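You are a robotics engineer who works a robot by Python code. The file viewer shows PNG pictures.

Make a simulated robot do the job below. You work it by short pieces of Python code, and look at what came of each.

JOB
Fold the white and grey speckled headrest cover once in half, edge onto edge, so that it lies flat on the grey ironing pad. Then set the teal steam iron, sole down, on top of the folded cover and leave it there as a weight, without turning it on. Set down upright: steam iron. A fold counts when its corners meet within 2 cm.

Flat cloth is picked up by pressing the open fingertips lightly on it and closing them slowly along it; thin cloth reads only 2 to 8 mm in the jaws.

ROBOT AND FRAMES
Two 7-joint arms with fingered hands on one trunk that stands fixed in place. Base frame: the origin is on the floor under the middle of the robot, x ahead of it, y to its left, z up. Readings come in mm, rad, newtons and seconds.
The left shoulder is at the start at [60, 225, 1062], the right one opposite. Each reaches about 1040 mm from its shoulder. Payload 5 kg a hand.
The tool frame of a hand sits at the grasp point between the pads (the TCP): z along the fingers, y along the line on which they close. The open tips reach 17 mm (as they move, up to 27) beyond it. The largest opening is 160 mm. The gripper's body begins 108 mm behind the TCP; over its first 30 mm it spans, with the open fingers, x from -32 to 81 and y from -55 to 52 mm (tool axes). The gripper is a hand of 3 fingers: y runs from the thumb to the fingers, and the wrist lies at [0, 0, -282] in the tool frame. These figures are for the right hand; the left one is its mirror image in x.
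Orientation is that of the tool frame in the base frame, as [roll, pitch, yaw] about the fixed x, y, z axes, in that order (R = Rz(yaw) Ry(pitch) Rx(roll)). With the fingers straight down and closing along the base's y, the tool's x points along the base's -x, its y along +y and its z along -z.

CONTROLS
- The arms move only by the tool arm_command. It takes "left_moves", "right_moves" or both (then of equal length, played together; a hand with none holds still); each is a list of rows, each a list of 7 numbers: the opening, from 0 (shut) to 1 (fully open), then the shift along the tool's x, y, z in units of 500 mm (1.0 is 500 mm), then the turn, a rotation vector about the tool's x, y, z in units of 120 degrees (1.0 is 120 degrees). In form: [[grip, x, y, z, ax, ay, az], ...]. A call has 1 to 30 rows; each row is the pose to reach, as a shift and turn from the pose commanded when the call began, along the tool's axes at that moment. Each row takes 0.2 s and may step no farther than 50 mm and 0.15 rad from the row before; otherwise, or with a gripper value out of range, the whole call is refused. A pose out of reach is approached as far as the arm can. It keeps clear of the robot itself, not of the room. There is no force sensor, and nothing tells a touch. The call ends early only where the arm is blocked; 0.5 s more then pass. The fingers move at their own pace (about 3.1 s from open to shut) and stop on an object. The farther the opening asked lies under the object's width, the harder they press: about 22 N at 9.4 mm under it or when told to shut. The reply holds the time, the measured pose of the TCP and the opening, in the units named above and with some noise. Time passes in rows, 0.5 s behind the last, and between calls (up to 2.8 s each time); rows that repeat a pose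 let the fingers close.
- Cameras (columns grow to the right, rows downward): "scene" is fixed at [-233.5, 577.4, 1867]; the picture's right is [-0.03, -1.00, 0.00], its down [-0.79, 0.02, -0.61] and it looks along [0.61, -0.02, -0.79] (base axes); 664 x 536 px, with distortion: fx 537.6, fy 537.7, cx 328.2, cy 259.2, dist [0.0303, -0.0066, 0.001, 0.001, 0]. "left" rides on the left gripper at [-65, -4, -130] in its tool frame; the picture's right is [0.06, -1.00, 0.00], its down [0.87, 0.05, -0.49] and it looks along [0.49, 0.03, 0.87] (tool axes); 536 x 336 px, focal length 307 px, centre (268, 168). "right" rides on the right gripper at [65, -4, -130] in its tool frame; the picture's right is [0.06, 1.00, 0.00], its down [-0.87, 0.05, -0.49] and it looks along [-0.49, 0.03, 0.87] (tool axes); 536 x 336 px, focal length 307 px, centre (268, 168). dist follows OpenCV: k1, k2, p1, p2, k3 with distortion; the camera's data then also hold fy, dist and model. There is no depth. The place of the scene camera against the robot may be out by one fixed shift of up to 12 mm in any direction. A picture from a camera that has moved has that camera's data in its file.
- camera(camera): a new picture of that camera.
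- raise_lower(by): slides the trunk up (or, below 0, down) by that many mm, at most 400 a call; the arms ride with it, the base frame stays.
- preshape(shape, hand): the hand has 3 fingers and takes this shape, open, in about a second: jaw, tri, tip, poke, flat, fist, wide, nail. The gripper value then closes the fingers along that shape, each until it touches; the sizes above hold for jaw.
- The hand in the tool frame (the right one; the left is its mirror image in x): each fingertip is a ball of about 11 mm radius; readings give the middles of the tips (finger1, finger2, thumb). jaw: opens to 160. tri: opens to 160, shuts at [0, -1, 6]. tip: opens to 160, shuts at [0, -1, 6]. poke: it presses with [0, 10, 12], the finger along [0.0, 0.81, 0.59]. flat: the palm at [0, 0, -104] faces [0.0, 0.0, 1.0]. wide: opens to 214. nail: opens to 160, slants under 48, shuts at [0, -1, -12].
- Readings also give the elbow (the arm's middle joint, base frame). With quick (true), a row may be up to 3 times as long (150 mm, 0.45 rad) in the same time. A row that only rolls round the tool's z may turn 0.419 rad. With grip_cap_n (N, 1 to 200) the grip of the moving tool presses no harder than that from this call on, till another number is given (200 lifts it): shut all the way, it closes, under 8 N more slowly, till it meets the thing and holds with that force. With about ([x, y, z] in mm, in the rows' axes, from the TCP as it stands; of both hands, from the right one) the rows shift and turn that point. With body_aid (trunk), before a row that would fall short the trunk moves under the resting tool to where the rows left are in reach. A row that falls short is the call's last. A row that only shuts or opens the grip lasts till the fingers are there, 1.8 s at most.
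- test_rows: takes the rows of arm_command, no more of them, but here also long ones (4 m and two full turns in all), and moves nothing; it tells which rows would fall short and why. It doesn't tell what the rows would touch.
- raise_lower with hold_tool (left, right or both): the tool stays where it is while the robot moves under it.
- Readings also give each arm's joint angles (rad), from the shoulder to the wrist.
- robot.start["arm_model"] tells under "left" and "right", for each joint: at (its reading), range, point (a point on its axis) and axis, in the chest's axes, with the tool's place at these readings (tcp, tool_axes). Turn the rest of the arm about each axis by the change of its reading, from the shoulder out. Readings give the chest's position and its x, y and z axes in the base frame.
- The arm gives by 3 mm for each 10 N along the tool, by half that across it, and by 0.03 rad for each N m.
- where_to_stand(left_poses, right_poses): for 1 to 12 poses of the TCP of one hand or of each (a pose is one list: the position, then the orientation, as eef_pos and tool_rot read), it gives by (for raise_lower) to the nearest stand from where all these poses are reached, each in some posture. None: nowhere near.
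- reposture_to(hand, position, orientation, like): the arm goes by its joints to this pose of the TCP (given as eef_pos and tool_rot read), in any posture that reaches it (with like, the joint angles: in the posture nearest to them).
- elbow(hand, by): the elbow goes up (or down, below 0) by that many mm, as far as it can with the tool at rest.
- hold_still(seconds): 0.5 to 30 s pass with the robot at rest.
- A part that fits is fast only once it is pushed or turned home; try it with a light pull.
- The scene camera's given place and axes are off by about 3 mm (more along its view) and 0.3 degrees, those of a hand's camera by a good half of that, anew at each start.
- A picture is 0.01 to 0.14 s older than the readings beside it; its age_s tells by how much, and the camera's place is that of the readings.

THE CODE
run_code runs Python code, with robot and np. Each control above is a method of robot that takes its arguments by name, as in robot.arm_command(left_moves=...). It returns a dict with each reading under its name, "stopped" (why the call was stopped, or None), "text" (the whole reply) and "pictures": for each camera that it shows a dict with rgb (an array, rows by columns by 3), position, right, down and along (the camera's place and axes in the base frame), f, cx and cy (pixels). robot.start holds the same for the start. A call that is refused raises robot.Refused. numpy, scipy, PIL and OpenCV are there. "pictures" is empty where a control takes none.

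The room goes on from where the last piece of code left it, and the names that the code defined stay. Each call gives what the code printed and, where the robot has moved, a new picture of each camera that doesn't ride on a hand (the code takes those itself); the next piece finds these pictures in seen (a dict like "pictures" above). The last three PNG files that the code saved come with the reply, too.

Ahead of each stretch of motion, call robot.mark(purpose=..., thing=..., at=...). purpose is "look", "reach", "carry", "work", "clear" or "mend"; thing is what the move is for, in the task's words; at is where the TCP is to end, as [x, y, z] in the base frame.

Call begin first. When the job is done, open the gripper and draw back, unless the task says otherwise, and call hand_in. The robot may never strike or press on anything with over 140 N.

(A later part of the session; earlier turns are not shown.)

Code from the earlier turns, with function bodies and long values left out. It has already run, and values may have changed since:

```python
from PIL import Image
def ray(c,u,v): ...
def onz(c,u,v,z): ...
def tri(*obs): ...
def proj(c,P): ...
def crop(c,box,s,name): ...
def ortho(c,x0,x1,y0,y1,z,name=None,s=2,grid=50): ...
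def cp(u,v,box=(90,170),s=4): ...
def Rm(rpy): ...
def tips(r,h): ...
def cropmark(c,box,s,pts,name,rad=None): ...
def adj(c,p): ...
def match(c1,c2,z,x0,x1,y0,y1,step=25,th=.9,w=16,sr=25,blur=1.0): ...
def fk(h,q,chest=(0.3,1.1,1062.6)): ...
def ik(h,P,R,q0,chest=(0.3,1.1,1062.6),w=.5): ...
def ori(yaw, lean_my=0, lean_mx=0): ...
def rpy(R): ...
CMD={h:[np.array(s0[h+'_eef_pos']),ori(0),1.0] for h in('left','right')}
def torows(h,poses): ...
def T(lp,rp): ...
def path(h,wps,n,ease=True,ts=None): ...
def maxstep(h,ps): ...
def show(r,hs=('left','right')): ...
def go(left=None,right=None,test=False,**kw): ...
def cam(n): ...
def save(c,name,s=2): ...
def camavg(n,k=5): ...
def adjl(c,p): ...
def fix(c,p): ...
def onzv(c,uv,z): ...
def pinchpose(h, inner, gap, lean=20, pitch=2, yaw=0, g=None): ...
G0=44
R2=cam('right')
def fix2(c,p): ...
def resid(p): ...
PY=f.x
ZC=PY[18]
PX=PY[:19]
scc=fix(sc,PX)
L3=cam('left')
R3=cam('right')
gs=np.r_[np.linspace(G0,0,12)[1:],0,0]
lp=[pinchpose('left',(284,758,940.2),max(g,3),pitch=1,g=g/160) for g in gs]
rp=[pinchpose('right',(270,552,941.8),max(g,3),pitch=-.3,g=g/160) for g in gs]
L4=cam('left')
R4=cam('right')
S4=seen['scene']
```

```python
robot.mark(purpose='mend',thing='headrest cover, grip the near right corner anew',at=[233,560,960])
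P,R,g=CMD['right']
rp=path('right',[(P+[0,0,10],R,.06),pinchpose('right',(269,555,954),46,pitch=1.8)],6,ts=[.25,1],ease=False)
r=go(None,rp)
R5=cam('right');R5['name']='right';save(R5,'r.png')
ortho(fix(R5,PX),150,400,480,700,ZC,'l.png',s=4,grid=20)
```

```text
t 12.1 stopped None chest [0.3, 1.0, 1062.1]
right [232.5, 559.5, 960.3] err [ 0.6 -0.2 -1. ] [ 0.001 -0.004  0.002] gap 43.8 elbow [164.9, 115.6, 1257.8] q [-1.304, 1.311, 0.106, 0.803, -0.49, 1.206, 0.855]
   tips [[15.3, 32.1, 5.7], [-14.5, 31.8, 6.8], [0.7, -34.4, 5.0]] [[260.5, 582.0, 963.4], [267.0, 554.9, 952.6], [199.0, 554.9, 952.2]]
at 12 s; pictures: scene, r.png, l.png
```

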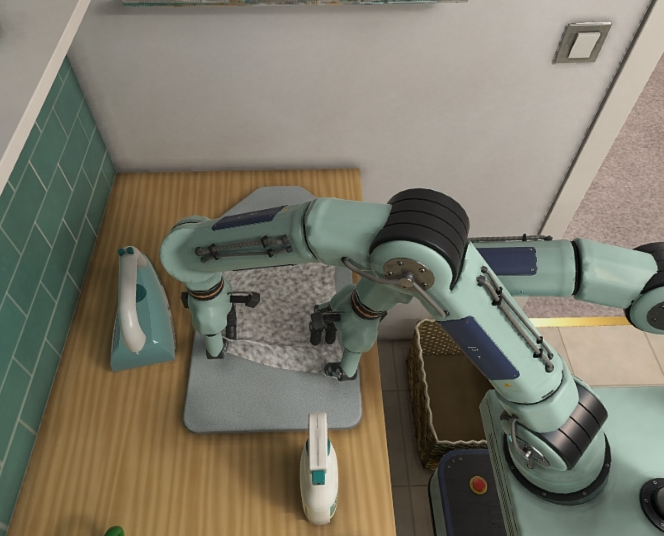

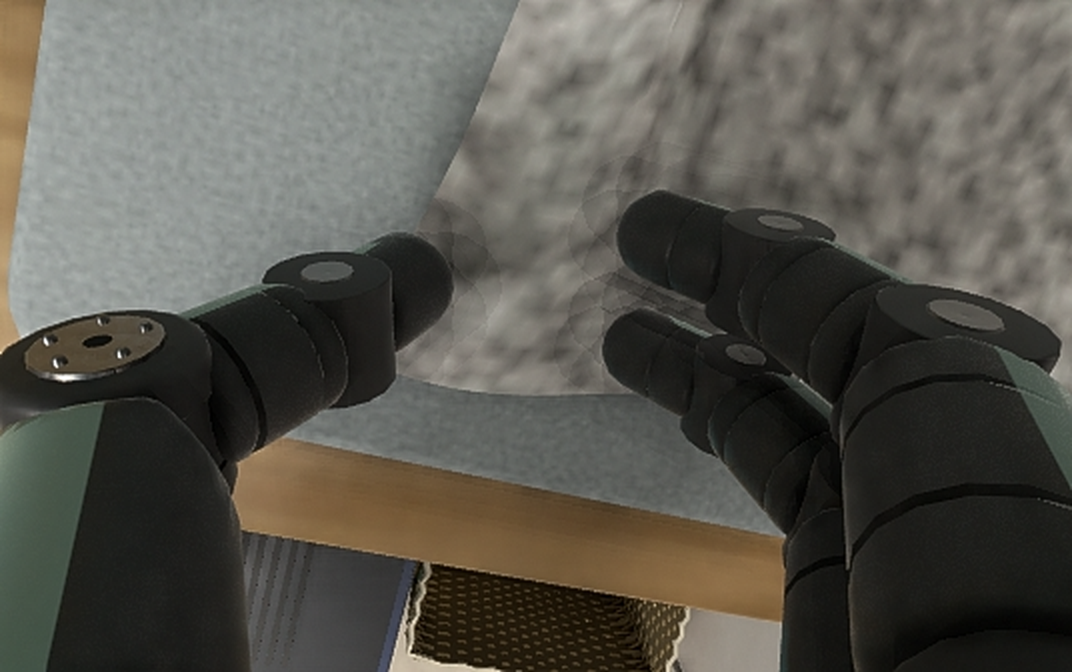

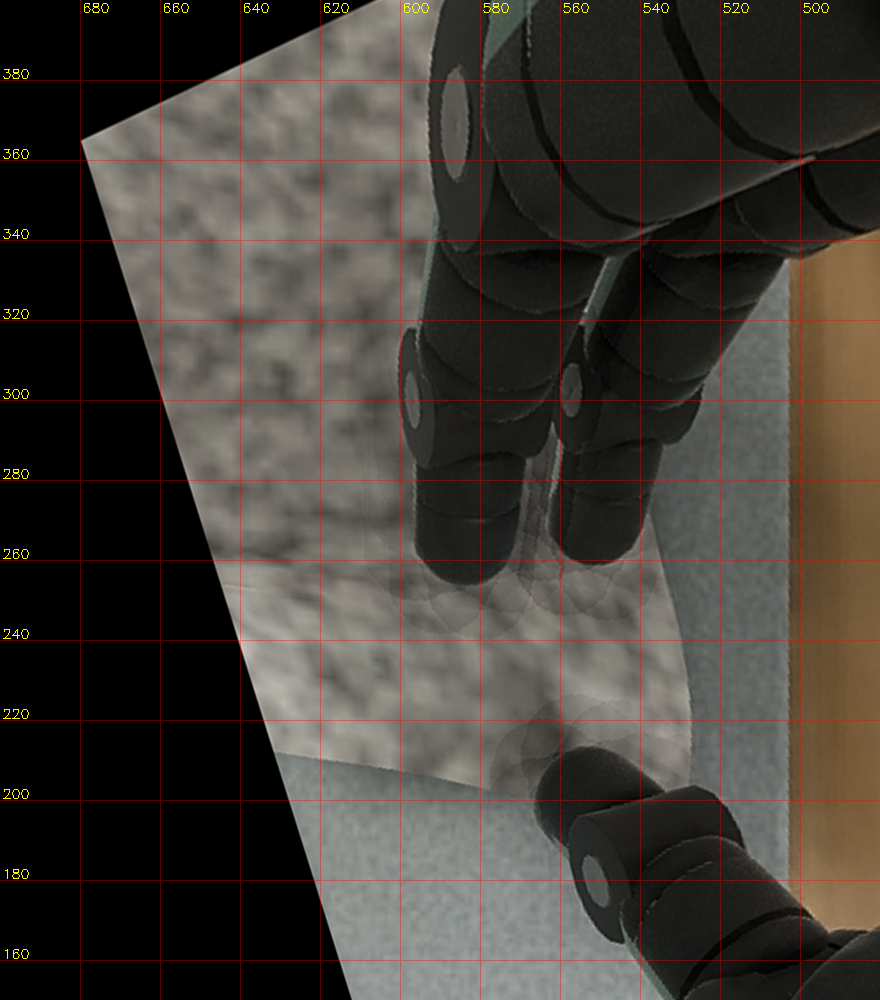

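```python
def rp_pose(inner,gap,g=None):
    D=np.hypot(gap+23,15)
    return pinchpose('right',inner,gap,pitch=np.degrees(1.7/D),g=g)
rp=path('right',[rp_pose((274,555,940),45,g=46/160)],3)
r=go(None,rp)
```

```text
t 13.0 stopped None chest [-0.1, 0.7, 1062.3]
right [234.5, 561.0, 951.6] err [-2.9  1.3  4.1] [ 0.005  0.003 -0.001] gap 46.8 elbow [164.3, 116.6, 1250.7] q [-1.292, 1.326, 0.115, 0.798, -0.48, 1.194, 0.848]
   tips [[15.6, 33.7, 6.0], [-15.1, 32.5, 6.0], [-0.2, -35.2, 5.4]] [[264.0, 584.1, 954.4], [269.7, 555.8, 944.0], [200.3, 555.6, 943.1]]
at 13 s; pictures: scene
```

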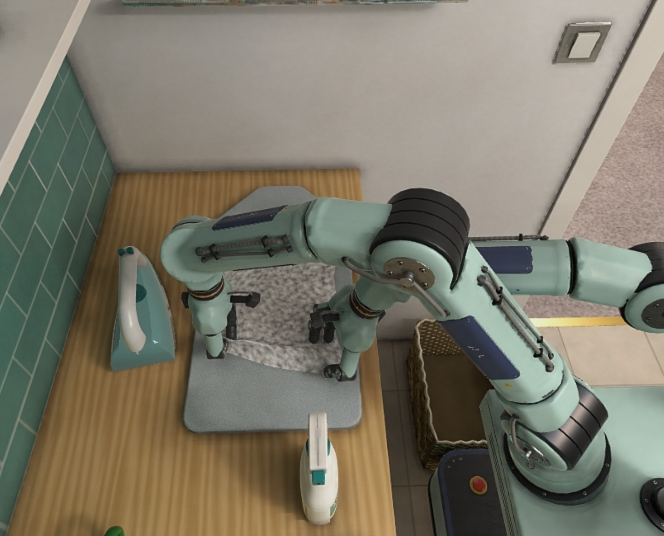

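```python
def rp_pose(inner,gap,g=None,dz=1.2):
    D=np.hypot(gap+23,15)
    return pinchpose('right',inner,gap,pitch=np.degrees(dz/D),g=g)
gs=np.linspace(46,26,6)[1:]
rp=[rp_pose((273,555,940),g) for g in gs]
r=go(None,rp)
R6=cam('right');R6['name']='right';save(R6,'r.png')
```

```text
t 14.7 stopped None chest [0.0, 1.0, 1062.1]
right [245.6, 559.5, 949.7] err [ 0.6 -0.1  2. ] [ 0.006 -0.001 -0.003] gap 20.3 elbow [170.1, 117.6, 1246.6] q [-1.278, 1.332, 0.124, 0.792, -0.497, 1.194, 0.766]
   tips [[14.3, 18.3, 4.9], [-14.7, 14.9, 4.4], [-0.2, -16.9, 1.8]] [[258.9, 579.0, 952.0], [264.3, 551.9, 942.7], [229.6, 555.4, 945.8]]
at 15 s; pictures: scene, r.png
```

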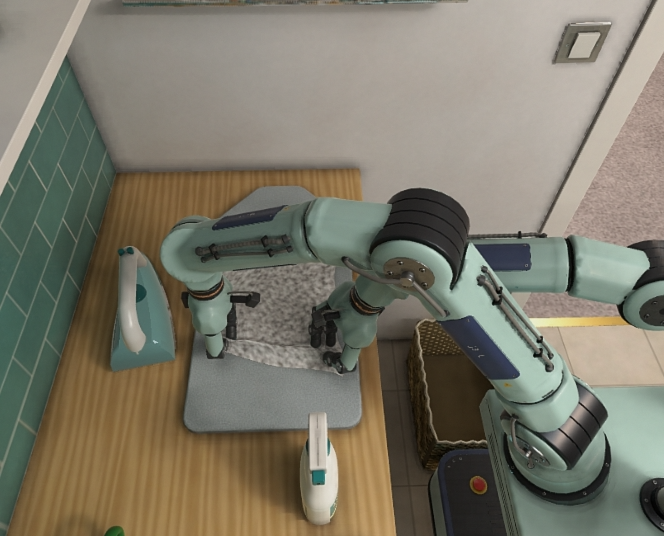

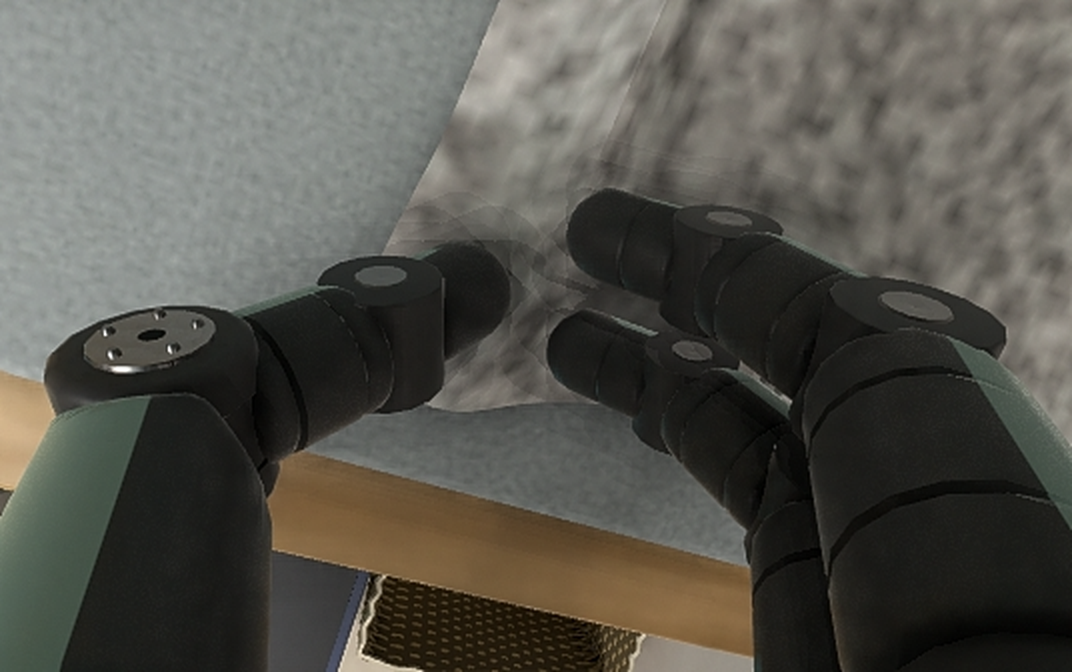

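```python
ortho(fix(R6,PX),170,330,500,660,ZC,'l.png',s=6,grid=20)
crop(R6,(150,0,400,230),4,'r.png')
crop(seen['scene'],(190,290,380,400),6,'s.png')
```

```text
at 15 s; pictures: l.png, r.png, s.png
```

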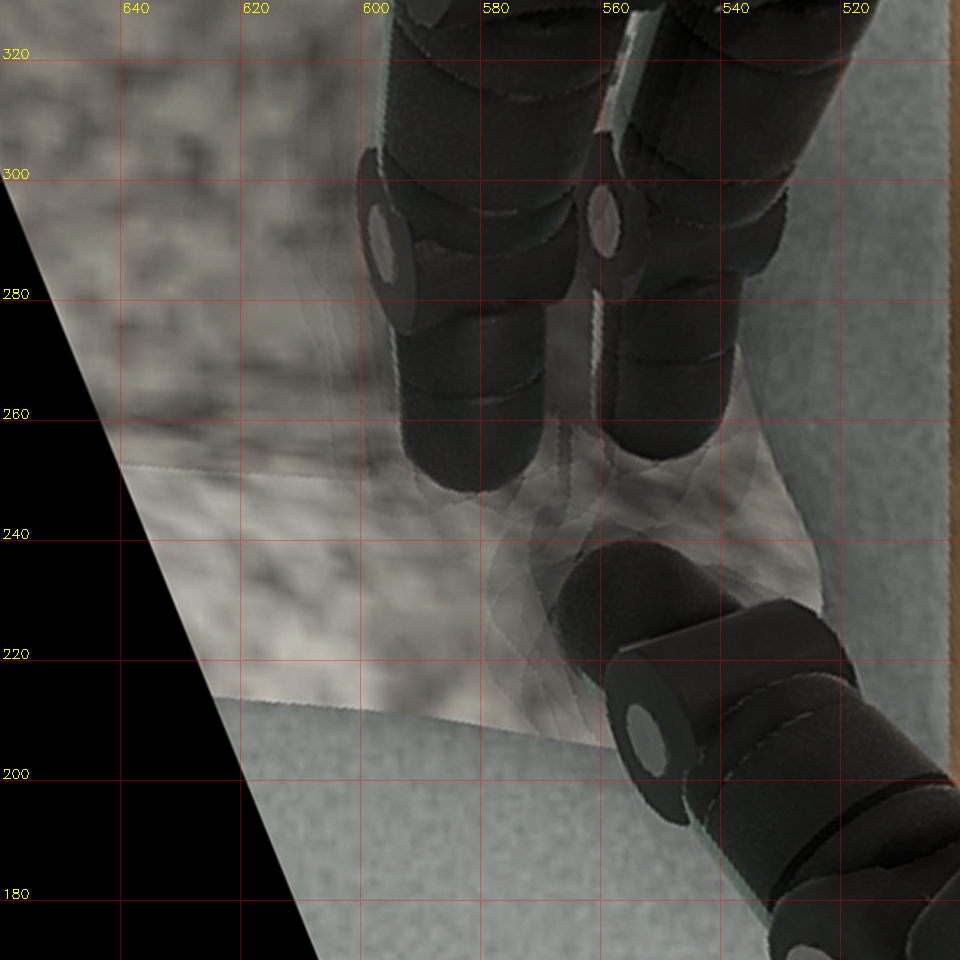

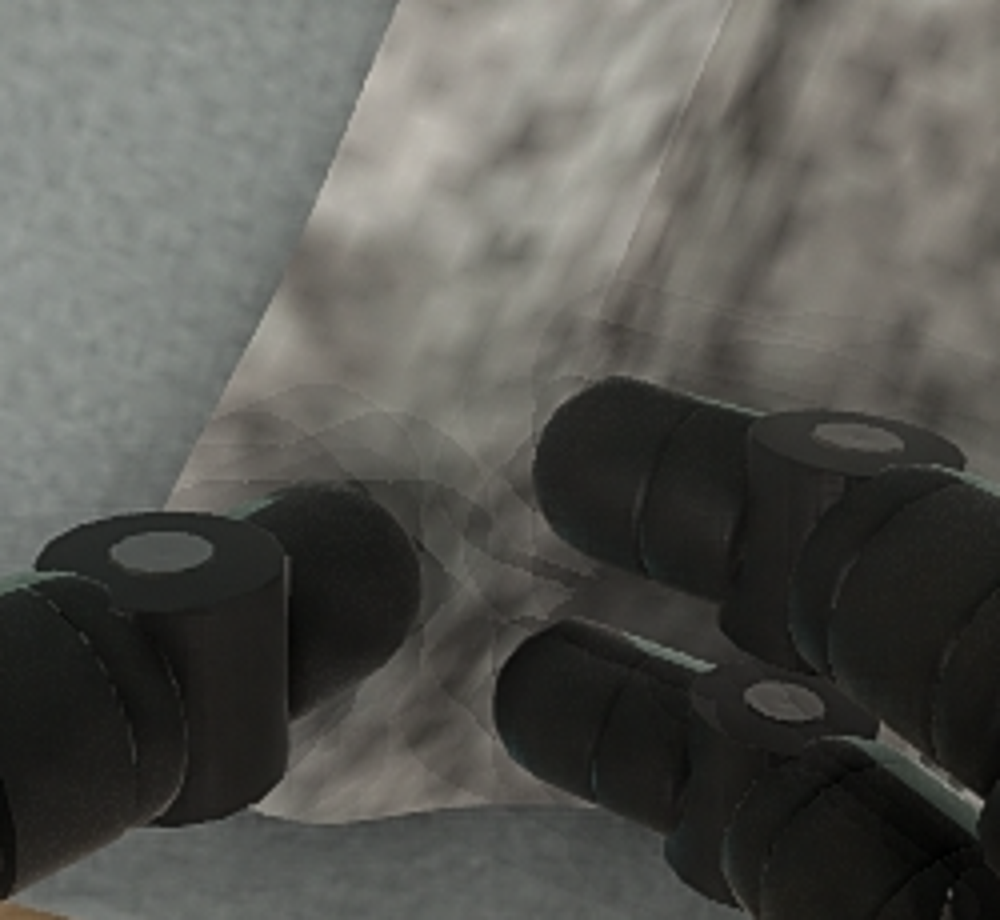

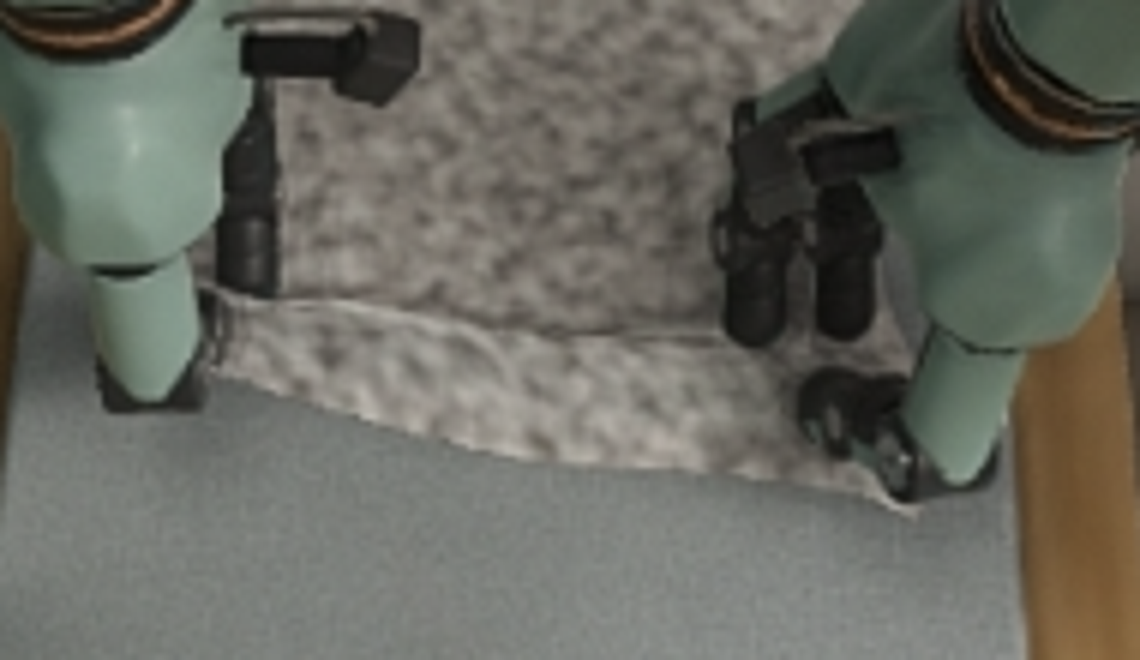

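```python
from scipy.optimize import brentq
def rpose(inner,d,psi,g,zf=4.4,zt=1.8,diff=.2,lean=20):
    f2=np.array([-15,d/2-.5,zf]);th=np.array([0,-d/2-.5,zt])
    p=brentq(lambda p:(ori(-90+psi,lean,p)@(th-f2))[2]-diff,-20,25)
    R=ori(-90+psi,lean,p);return (np.array(inner,float)-R@f2,R,g/160)
I=(265,553,940)
rp=[rpose(I,32,20,26),rpose(I,32,22,25),rpose(I,29,24,20),rpose(I,26,26,15),rpose(I,23,27,10),rpose(I,20,28,5),rpose(I,18,28,0),rpose(I,18,28,0),rpose(I,18,28,0)]
print([p[0].round(1) for p in rp],CMD['right'][0]);go(None,rp,test=True)
r=go(None,rp)
R7=cam('right');R7['name']='right';save(R7,'r.png')
crop(cam('scene'),(190,290,380,400),6,'s.png')
```

```text
[array([244.7, 559.8, 945.3]), array([244.5, 559.1, 945.2]), array([245.6, 559. , 945.2]), array([246.6, 559. , 945.1]), array([247.7, 559.4, 945. ]), array([248.7, 559.7, 944.9]), array([249.4, 560.2, 944.8]), array([249.4, 560.2, 944.8]), array([249.4, 560.2, 944.8])] [244.99396318 559.58427841 947.71921582]
right [2.479 0.101]
every row is in reach
right fingertips at the last pose, as now bent (base frame): [[257.0, 583.0, 948.0], [270.0, 557.0, 942.0], [235.0, 554.0, 937.0]]
t 17.8 stopped None chest [-0.1, 0.8, 1062.5]
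right [250.0, 563.2, 948.7] err [0.6 3.  3.9] [ 0.006 -0.002 -0.003] gap 6.5 elbow [173.0, 111.7, 1249.5] q [-1.248, 1.328, 0.312, 0.848, -0.871, 1.171, 0.764]
   tips [[14.8, 8.4, 4.2], [-15.2, 11.4, 4.8], [-0.3, -6.8, 0.5]] [[250.2, 580.6, 950.7], [268.2, 557.2, 944.4], [244.5, 560.2, 946.1]]
at 20 s; pictures: scene, r.png, s.png
```

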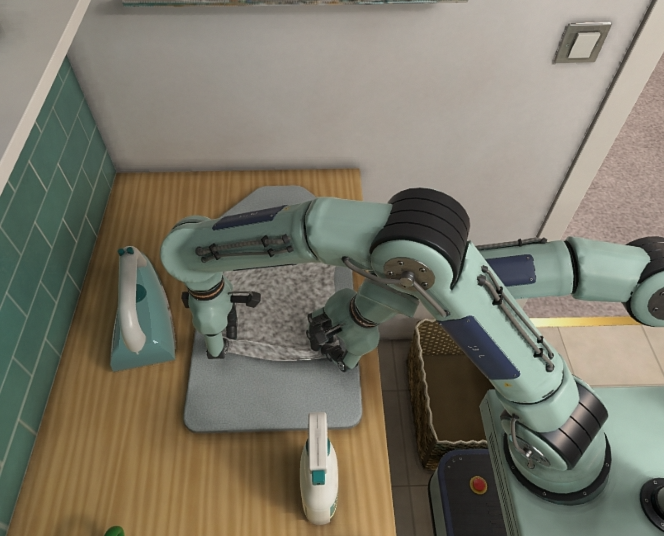

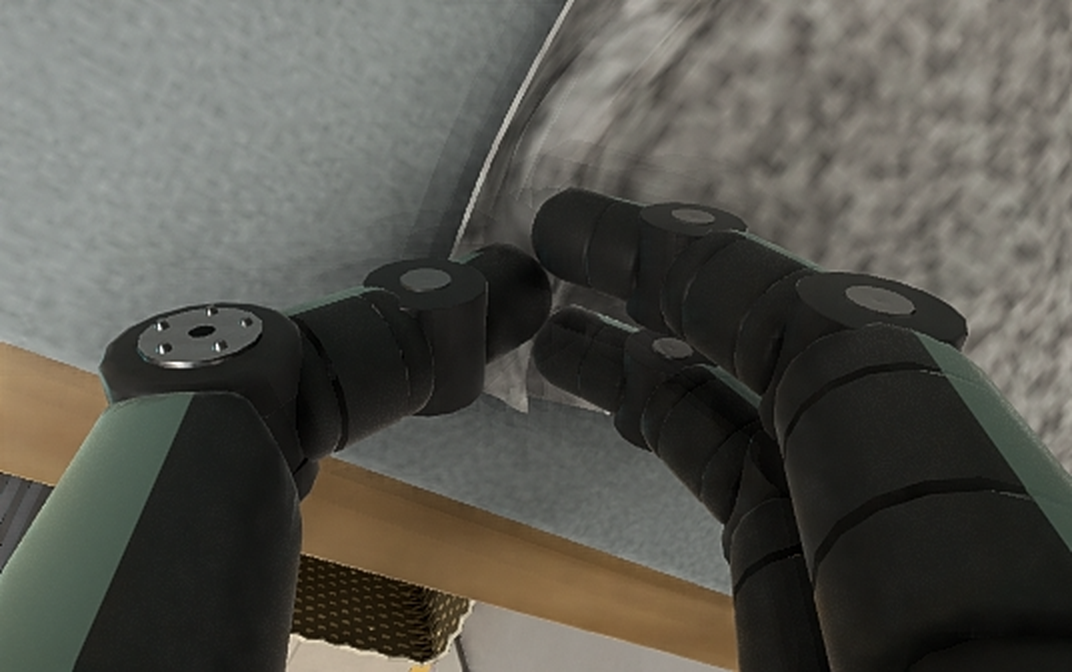

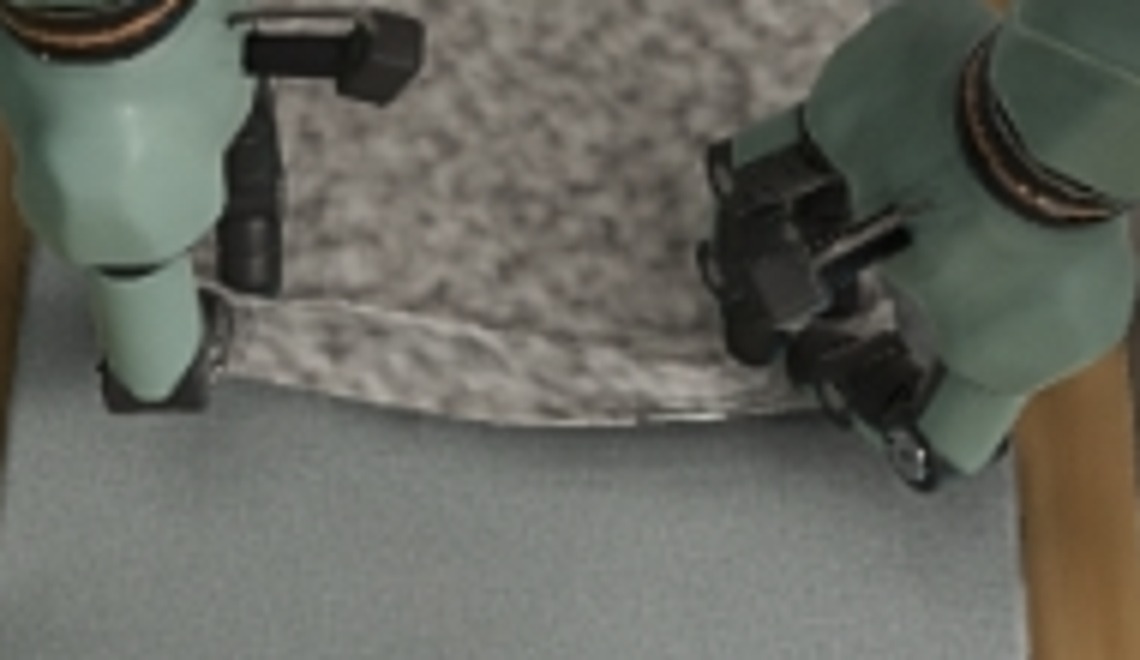

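```python
PL0=np.array([272.,759.5,946.5]);PR0=np.array([250.,562.,948.]);RL0=CMD['left'][1];RR0=CMD['right'][1]
robot.mark(purpose='work',thing='headrest cover, fold the near edge over',at=[312,759,1006])
lp=path('left',[(PL0+[4,0,18],RL0,0),(PL0+[40,0,60],RL0,0)],7)
rp=path('right',[(PR0+[4,0,18],RR0,0),(PR0+[42,0,60],RR0,0)],7)
r=go(lp,rp)
L8=cam('left');R8=cam('right');L8['name']='left';R8['name']='right';save(L8,'l.png');save(R8,'r.png')
crop(cam('scene'),(170,220,400,440),5,'s.png')
```

```text
t 20.9 stopped stopped in row 2 (right hand): the arm was blocked; the commanded pose is now the measured one chest [0.3, 1.4, 1062.3]
left [274.0, 758.6, 949.6] err [-38.   -0.9 -56.9] [-0.002  0.001  0.   ] gap 4.5 elbow [148.6, 455.8, 1380.6] q [0.763, 0.269, -0.468, 1.539, -0.321, 1.206, -1.534]
   tips [[-15.3, 7.4, 4.7], [15.0, 7.6, 4.2], [0.4, -9.7, 1.4]] [[281.5, 743.3, 945.1], [281.7, 773.6, 945.5], [264.3, 759.0, 948.0]]
right [250.4, 564.6, 954.2] err [-41.6   2.6 -53.8] [ 0.013 -0.006 -0.005] gap 2.6 elbow [177.9, 110.8, 1250.2] q [-1.246, 1.323, 0.311, 0.846, -0.871, 1.171, 0.761]
   tips [[15.0, 7.7, 4.2], [-15.0, 9.9, 5.7], [0.0, -7.0, 1.9]] [[249.9, 581.9, 956.2], [267.3, 558.4, 948.7], [244.8, 562.2, 950.2]]
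t: 20.9
left_eef_pos: [274.0, 758.6, 949.6]
left_tool_rot: [3.125, 0.002, 1.571]
left_finger_gap: 4.5
left_shape: jaw
left_fingertips: [[-15.3, 7.4, 4.7], [15.0, 7.6, 4.2], [0.4, -9.7, 1.4]]
left_joint angles: [0.763, 0.269, -0.468, 1.539, -0.321, 1.206, -1.534]
left_elbow: [148.6, 455.8, 1380.6]
right_eef_pos: [250.4, 564.6, 954.2]
right_tool_rot: [2.811, -0.229, 2.122]
right_finger_gap: 2.6
right_shape: jaw
right_fingertips: [[15.0, 7.7, 4.2], [-15.0, 9.9, 5.7], [0.0, -7.0, 1.9]]
right_joint angles: [-1.246, 1.323, 0.311, 0.846, -0.871, 1.171, 0.761]
right_elbow: [177.9, 110.8, 1250.2]
left joints allow a turn about the tool's z of: [1.571, 0.0]
right joints allow a turn about the tool's z of: [0.0, -3.84]
trunk travel left (down, up): [-450.0, 140.0]
chest position: [0.3, 1.4, 1062.3]
chest axes: [[1.0, -0.0002, -0.0001], [0.0002, 1.0, -0.0004], [0.0001, 0.0004, 1.0]]
stopped in row 2 (right hand): the arm was blocked; the commanded pose is now the measured one
at 21 s; pictures: scene, l.png, r.png, s.png
```

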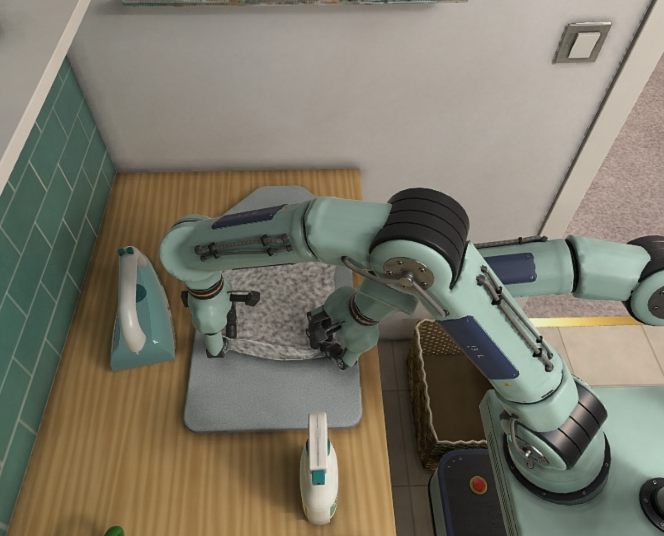

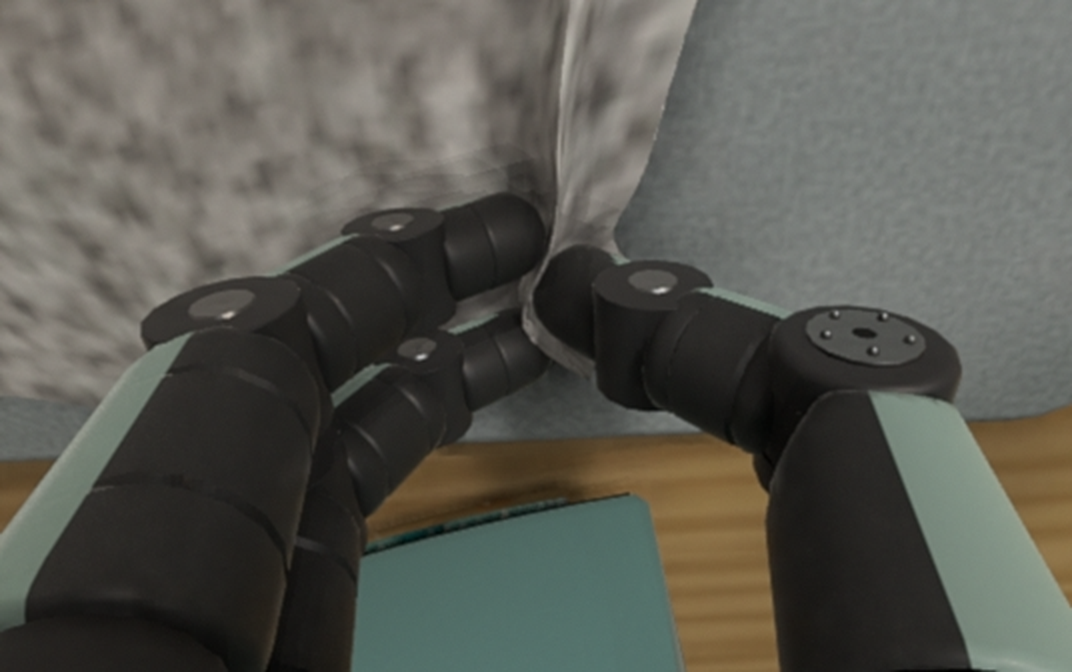

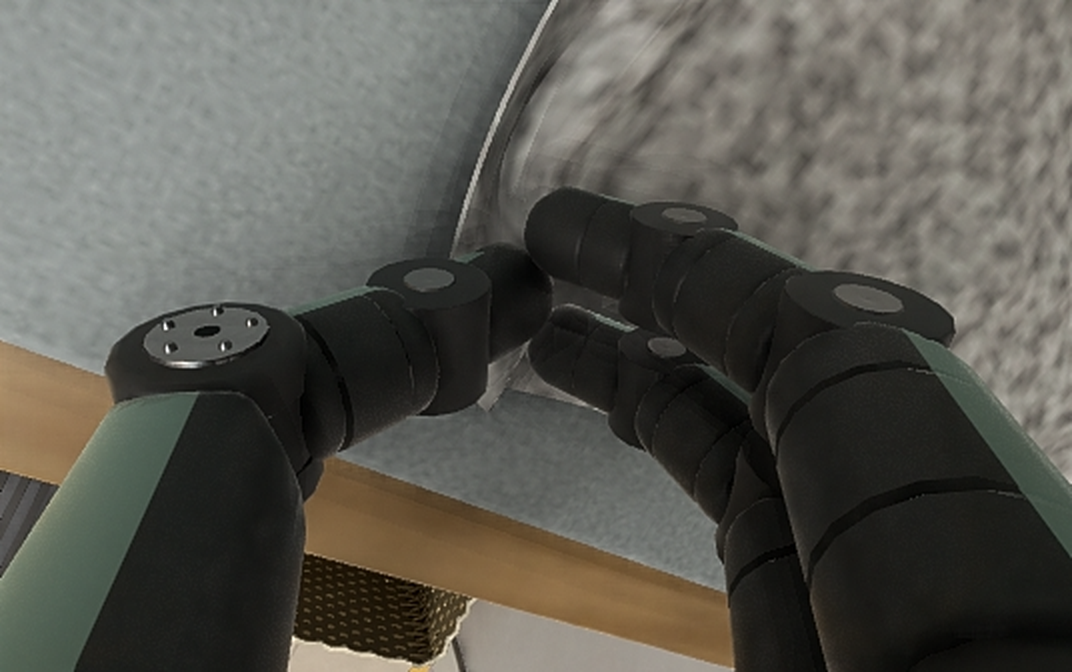

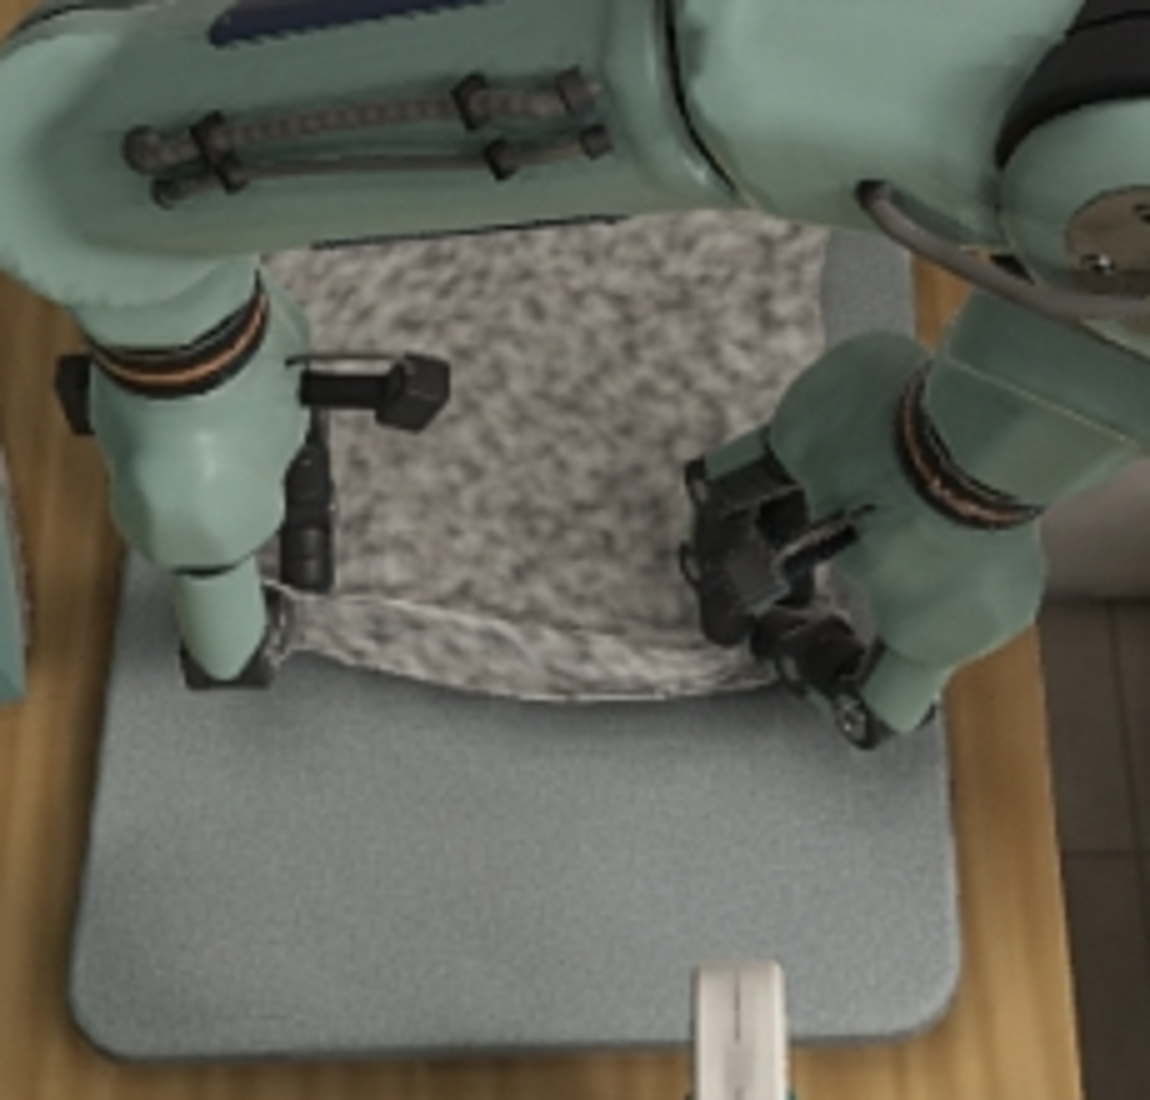

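```python
def sync(r,hs=('left','right')):
    for h in hs: CMD[h]=[np.array(r[h+'_eef_pos']),Rm(r[h+'_tool_rot']),CMD[h][2]]
sync(r)
def segd(a,b,c,d):
    s=np.linspace(0,1,60)[:,None];A=a+(b-a)*s;B=c+(d-c)*s
    D=np.linalg.norm(A[:,None]-B[None],axis=2);i,j=np.unravel_index(D.argmin(),D.shape);return round(D.min()),A[i].round(),B[j].round()
def clear(ql,qr,v=True):
    pl=fk('left',ql)[2];pr=fk('right',qr)[2];out=[]
    for nl,(i,j) in dict(up=(1,3),fore=(3,5)).items():
        for nr,(k,l) in dict(up=(1,3),fore=(4,5),fore0=(3,4)).items():
            out.append((segd(pl[i],pl[j],pr[k],pr[l]),nl,nr))
    return min(out,key=lambda o:o[0][0])
H=[([0.712,0.134,-0.473,1.422,-0.52,1.518,-1.602],[-1.326,1.222,0.0,0.728,-0.403,1.41,0.716]),
([0.784,0.244,-0.478,1.578,-0.312,1.176,-1.559],[-1.321,1.309,0.017,0.829,-0.347,1.175,0.799]),
([0.764,0.272,-0.468,1.545,-0.316,1.194,-1.532],[-1.274,1.328,0.073,0.784,-0.41,1.215,0.475]),
([0.764,0.272,-0.468,1.545,-0.316,1.194,-1.532],[-1.304,1.311,0.106,0.803,-0.49,1.206,0.855]),
([0.764,0.272,-0.468,1.545,-0.316,1.194,-1.532],[-1.278,1.332,0.124,0.792,-0.497,1.194,0.766]),
([0.764,0.272,-0.468,1.545,-0.316,1.194,-1.532],[-1.248,1.328,0.312,0.848,-0.871,1.171,0.764]),
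(r['left_joint angles'],r['right_joint angles'])]
for a,b in H: print(clear(a,b))
print(fk('right',r['right_joint angles'])[2].round(),fk('right',r['right_joint angles'])[0].round(),fk('left',r['left_joint angles'])[2].round())
S8=cam('scene')
a=ortho(scc,80,460,470,850,928,s=1.5,grid=20);b=ortho(fix(S8,PX),80,460,470,850,928,s=1.5,grid=20)
Image.fromarray(np.hstack([a,b])).save('s.png')
crop(S8,(330,160,664,420),4,'a.png')
ortho(fix(R8,PX),170,330,500,660,ZC,'l.png',s=6,grid=20)
```

```text
((118, array([ 101.,  376., 1320.]), array([ 216.,  347., 1316.])), 'up', 'fore')
((103, array([ 108.,  362., 1254.]), array([ 208.,  340., 1244.])), 'up', 'fore')
((117, array([ 115.,  368., 1256.]), array([ 229.,  343., 1242.])), 'up', 'fore')
((92, array([ 117.,  372., 1261.]), array([ 206.,  353., 1248.])), 'up', 'fore')
((106, array([ 115.,  368., 1256.]), array([ 217.,  347., 1239.])), 'up', 'fore')
((88, array([ 115.,  368., 1256.]), array([ 200.,  359., 1235.])), 'up', 'fore')
((89, array([ 115.,  368., 1256.]), array([ 201.,  358., 1238.])), 'up', 'fore')
[[  60. -165.  902.]
 [  60. -224. 1063.]
 [  97. -130. 1128.]
 [ 176.  113. 1252.]
 [ 196.  230. 1265.]
 [ 206.  465. 1215.]
 [ 218.  490. 1151.]] [252. 565. 956.] [[  60.  167.  902.]
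 [  60.  226. 1063.]
 [  83.  286. 1164.]
 [ 149.  458. 1380.]
 [ 192.  567. 1356.]
 [ 268.  759. 1233.]
 [ 269.  759. 1163.]]
at 21 s; pictures: s.png, a.png, l.png
```

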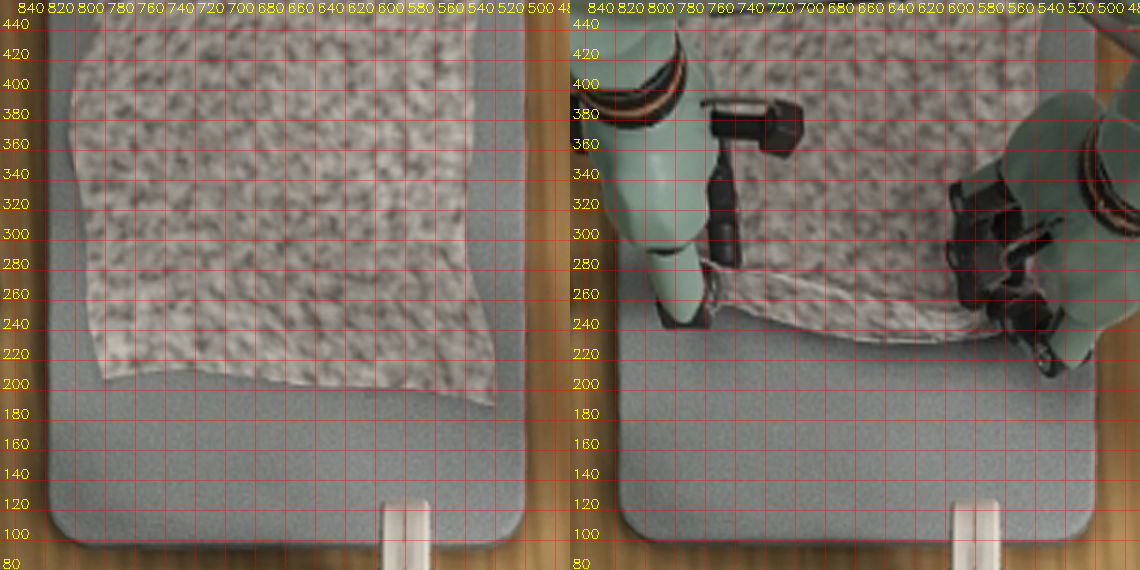

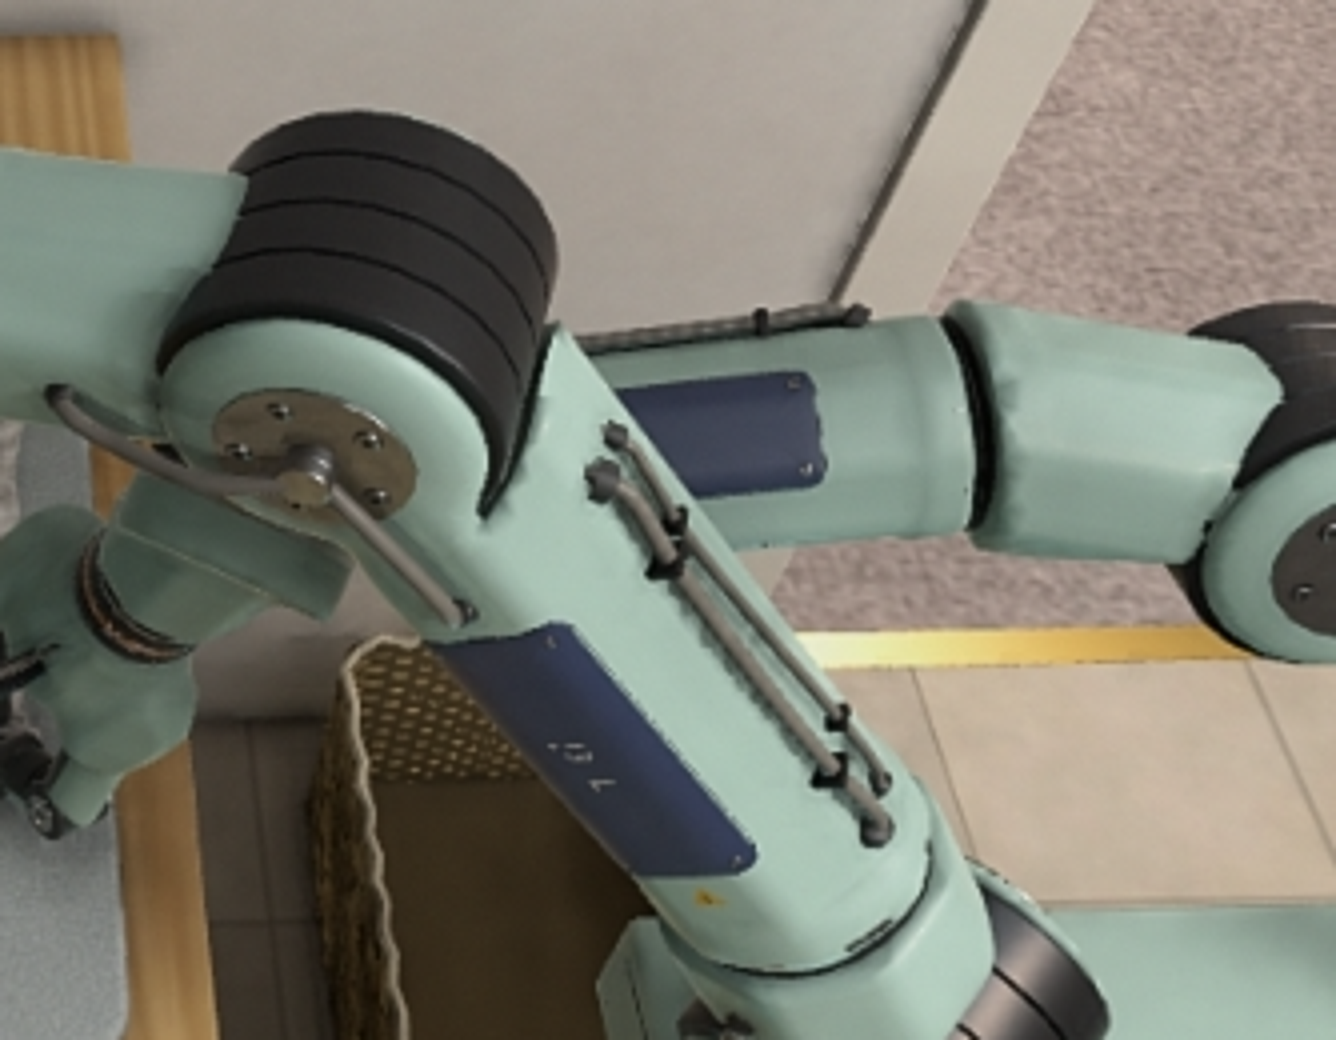

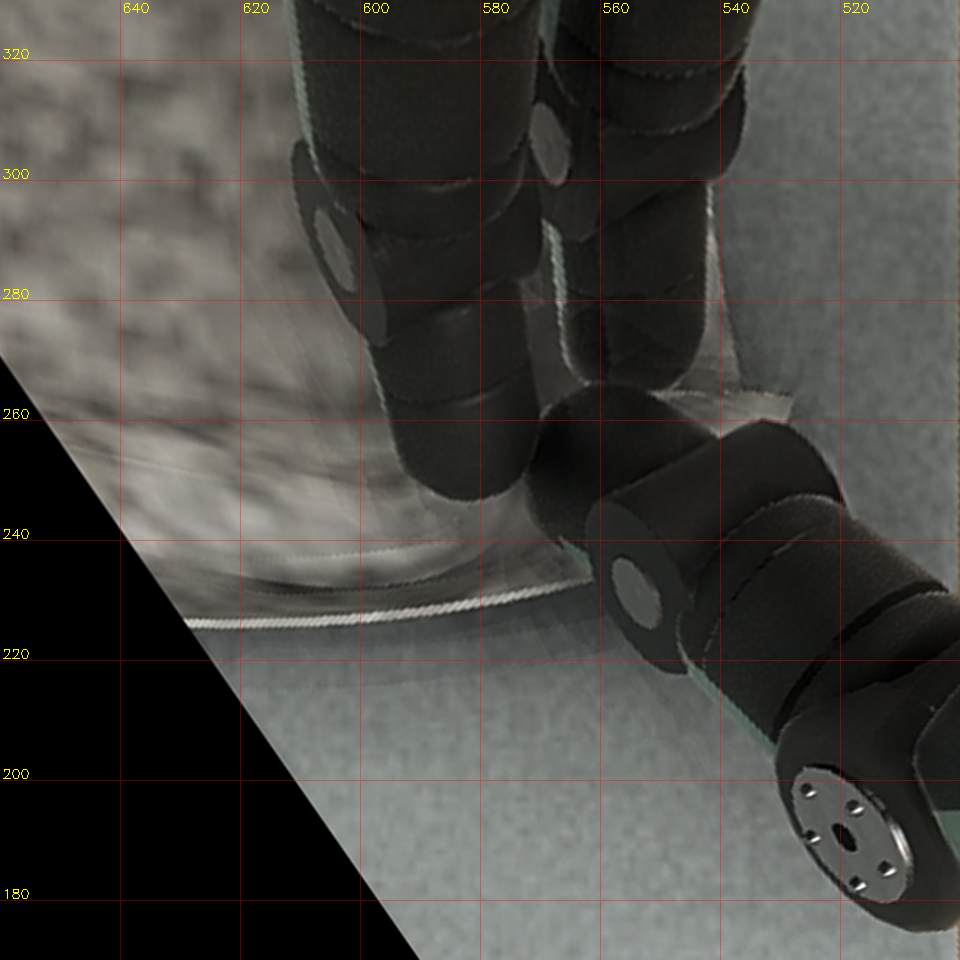

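```python
PL0=CMD['left'][0].copy();PR0=CMD['right'][0].copy();RL0=CMD['left'][1];RR0=CMD['right'][1]
RL1=ori(-90,0,5);RR1=ori(-62,26,-3)
lp=path('left',[(PL0+[1,0,6],ori(-90,0,4),0),(PL0+[22,0,42],RL1,0)],7,ts=[.4,1],ease=False)
rp=path('right',[(PR0+[1,-1,6],ori(-62,23,0),0),(PR0+[24,-2,42],RR1,0)],7,ts=[.4,1],ease=False)
def simclear(lp,rp,r):
    ql=np.array(r['left_joint angles']);qr=np.array(r['right_joint angles'])
    for a,b in zip(lp,rp):
        ql,e1=ik('left',a[0],a[1],ql);qr,e2=ik('right',b[0],b[1],qr);print(clear(ql,qr)[0][0],round(e1),round(e2),end=' | ')
    print()
simclear(lp,rp,r);go(lp,rp,test=True)
```

```text
105 0 0 | 123 0 0 | 138 0 0 | 144 0 0 | 151 0 0 | 159 0 0 | 167 0 0 | 
left [13.906  0.019]
right [14.308  0.064]
every row is in reach
left fingertips at the last pose, as now bent (base frame): [[303.0, 744.0, 988.0], [303.0, 774.0, 989.0], [285.0, 759.0, 989.0]]
right fingertips at the last pose, as now bent (base frame): [[274.0, 578.0, 998.0], [290.0, 556.0, 984.0], [268.0, 559.0, 991.0]]
at 21 s; pictures: scene
```

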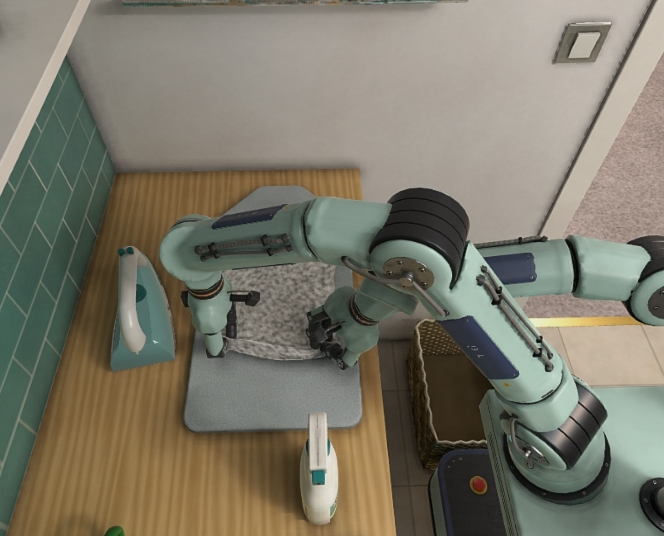

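```python
robot.mark(purpose='work',thing='headrest cover, fold the near edge over',at=[float(x) for x in lp[-1][0]])
r=go(lp,rp)
print(clear(r['left_joint angles'],r['right_joint angles']))
L9=cam('left');R9=cam('right');L9['name']='left';R9['name']='right';save(L9,'l.png');save(R9,'r.png')
crop(cam('scene'),(170,220,400,440),5,'s.png')
```

```text
t 22.9 stopped None chest [0.4, 1.4, 1062.4]
left [296.2, 757.8, 989.9] err [ 0.2 -0.8 -1.7] [-0.003  0.004 -0.002] gap 4.5 elbow [139.8, 446.8, 1390.6] q [0.756, 0.232, -0.445, 1.478, -0.311, 1.297, -1.567]
   tips [[-15.3, 7.4, 4.7], [15.0, 7.6, 4.2], [0.4, -9.7, 1.4]] [[303.9, 742.5, 985.9], [304.2, 772.8, 986.3], [286.7, 758.2, 987.7]]
right [277.6, 562.0, 994.0] err [ 3.2 -0.6 -2.2] [-0.006  0.008 -0.004] gap 0.0 elbow [226.1, 89.5, 1250.4] q [-1.093, 1.311, 0.443, 0.784, -0.737, 1.211, 0.604]
   tips [[14.7, 6.1, 5.1], [-14.7, 9.5, 5.8], [0.0, -5.8, 1.4]] [[276.3, 578.5, 996.3], [292.3, 556.8, 984.2], [272.3, 560.2, 991.9]]
((169, array([ 115.,  378., 1284.]), array([ 280.,  356., 1258.])), 'up', 'fore')
at 23 s; pictures: scene, l.png, r.png, s.png
```

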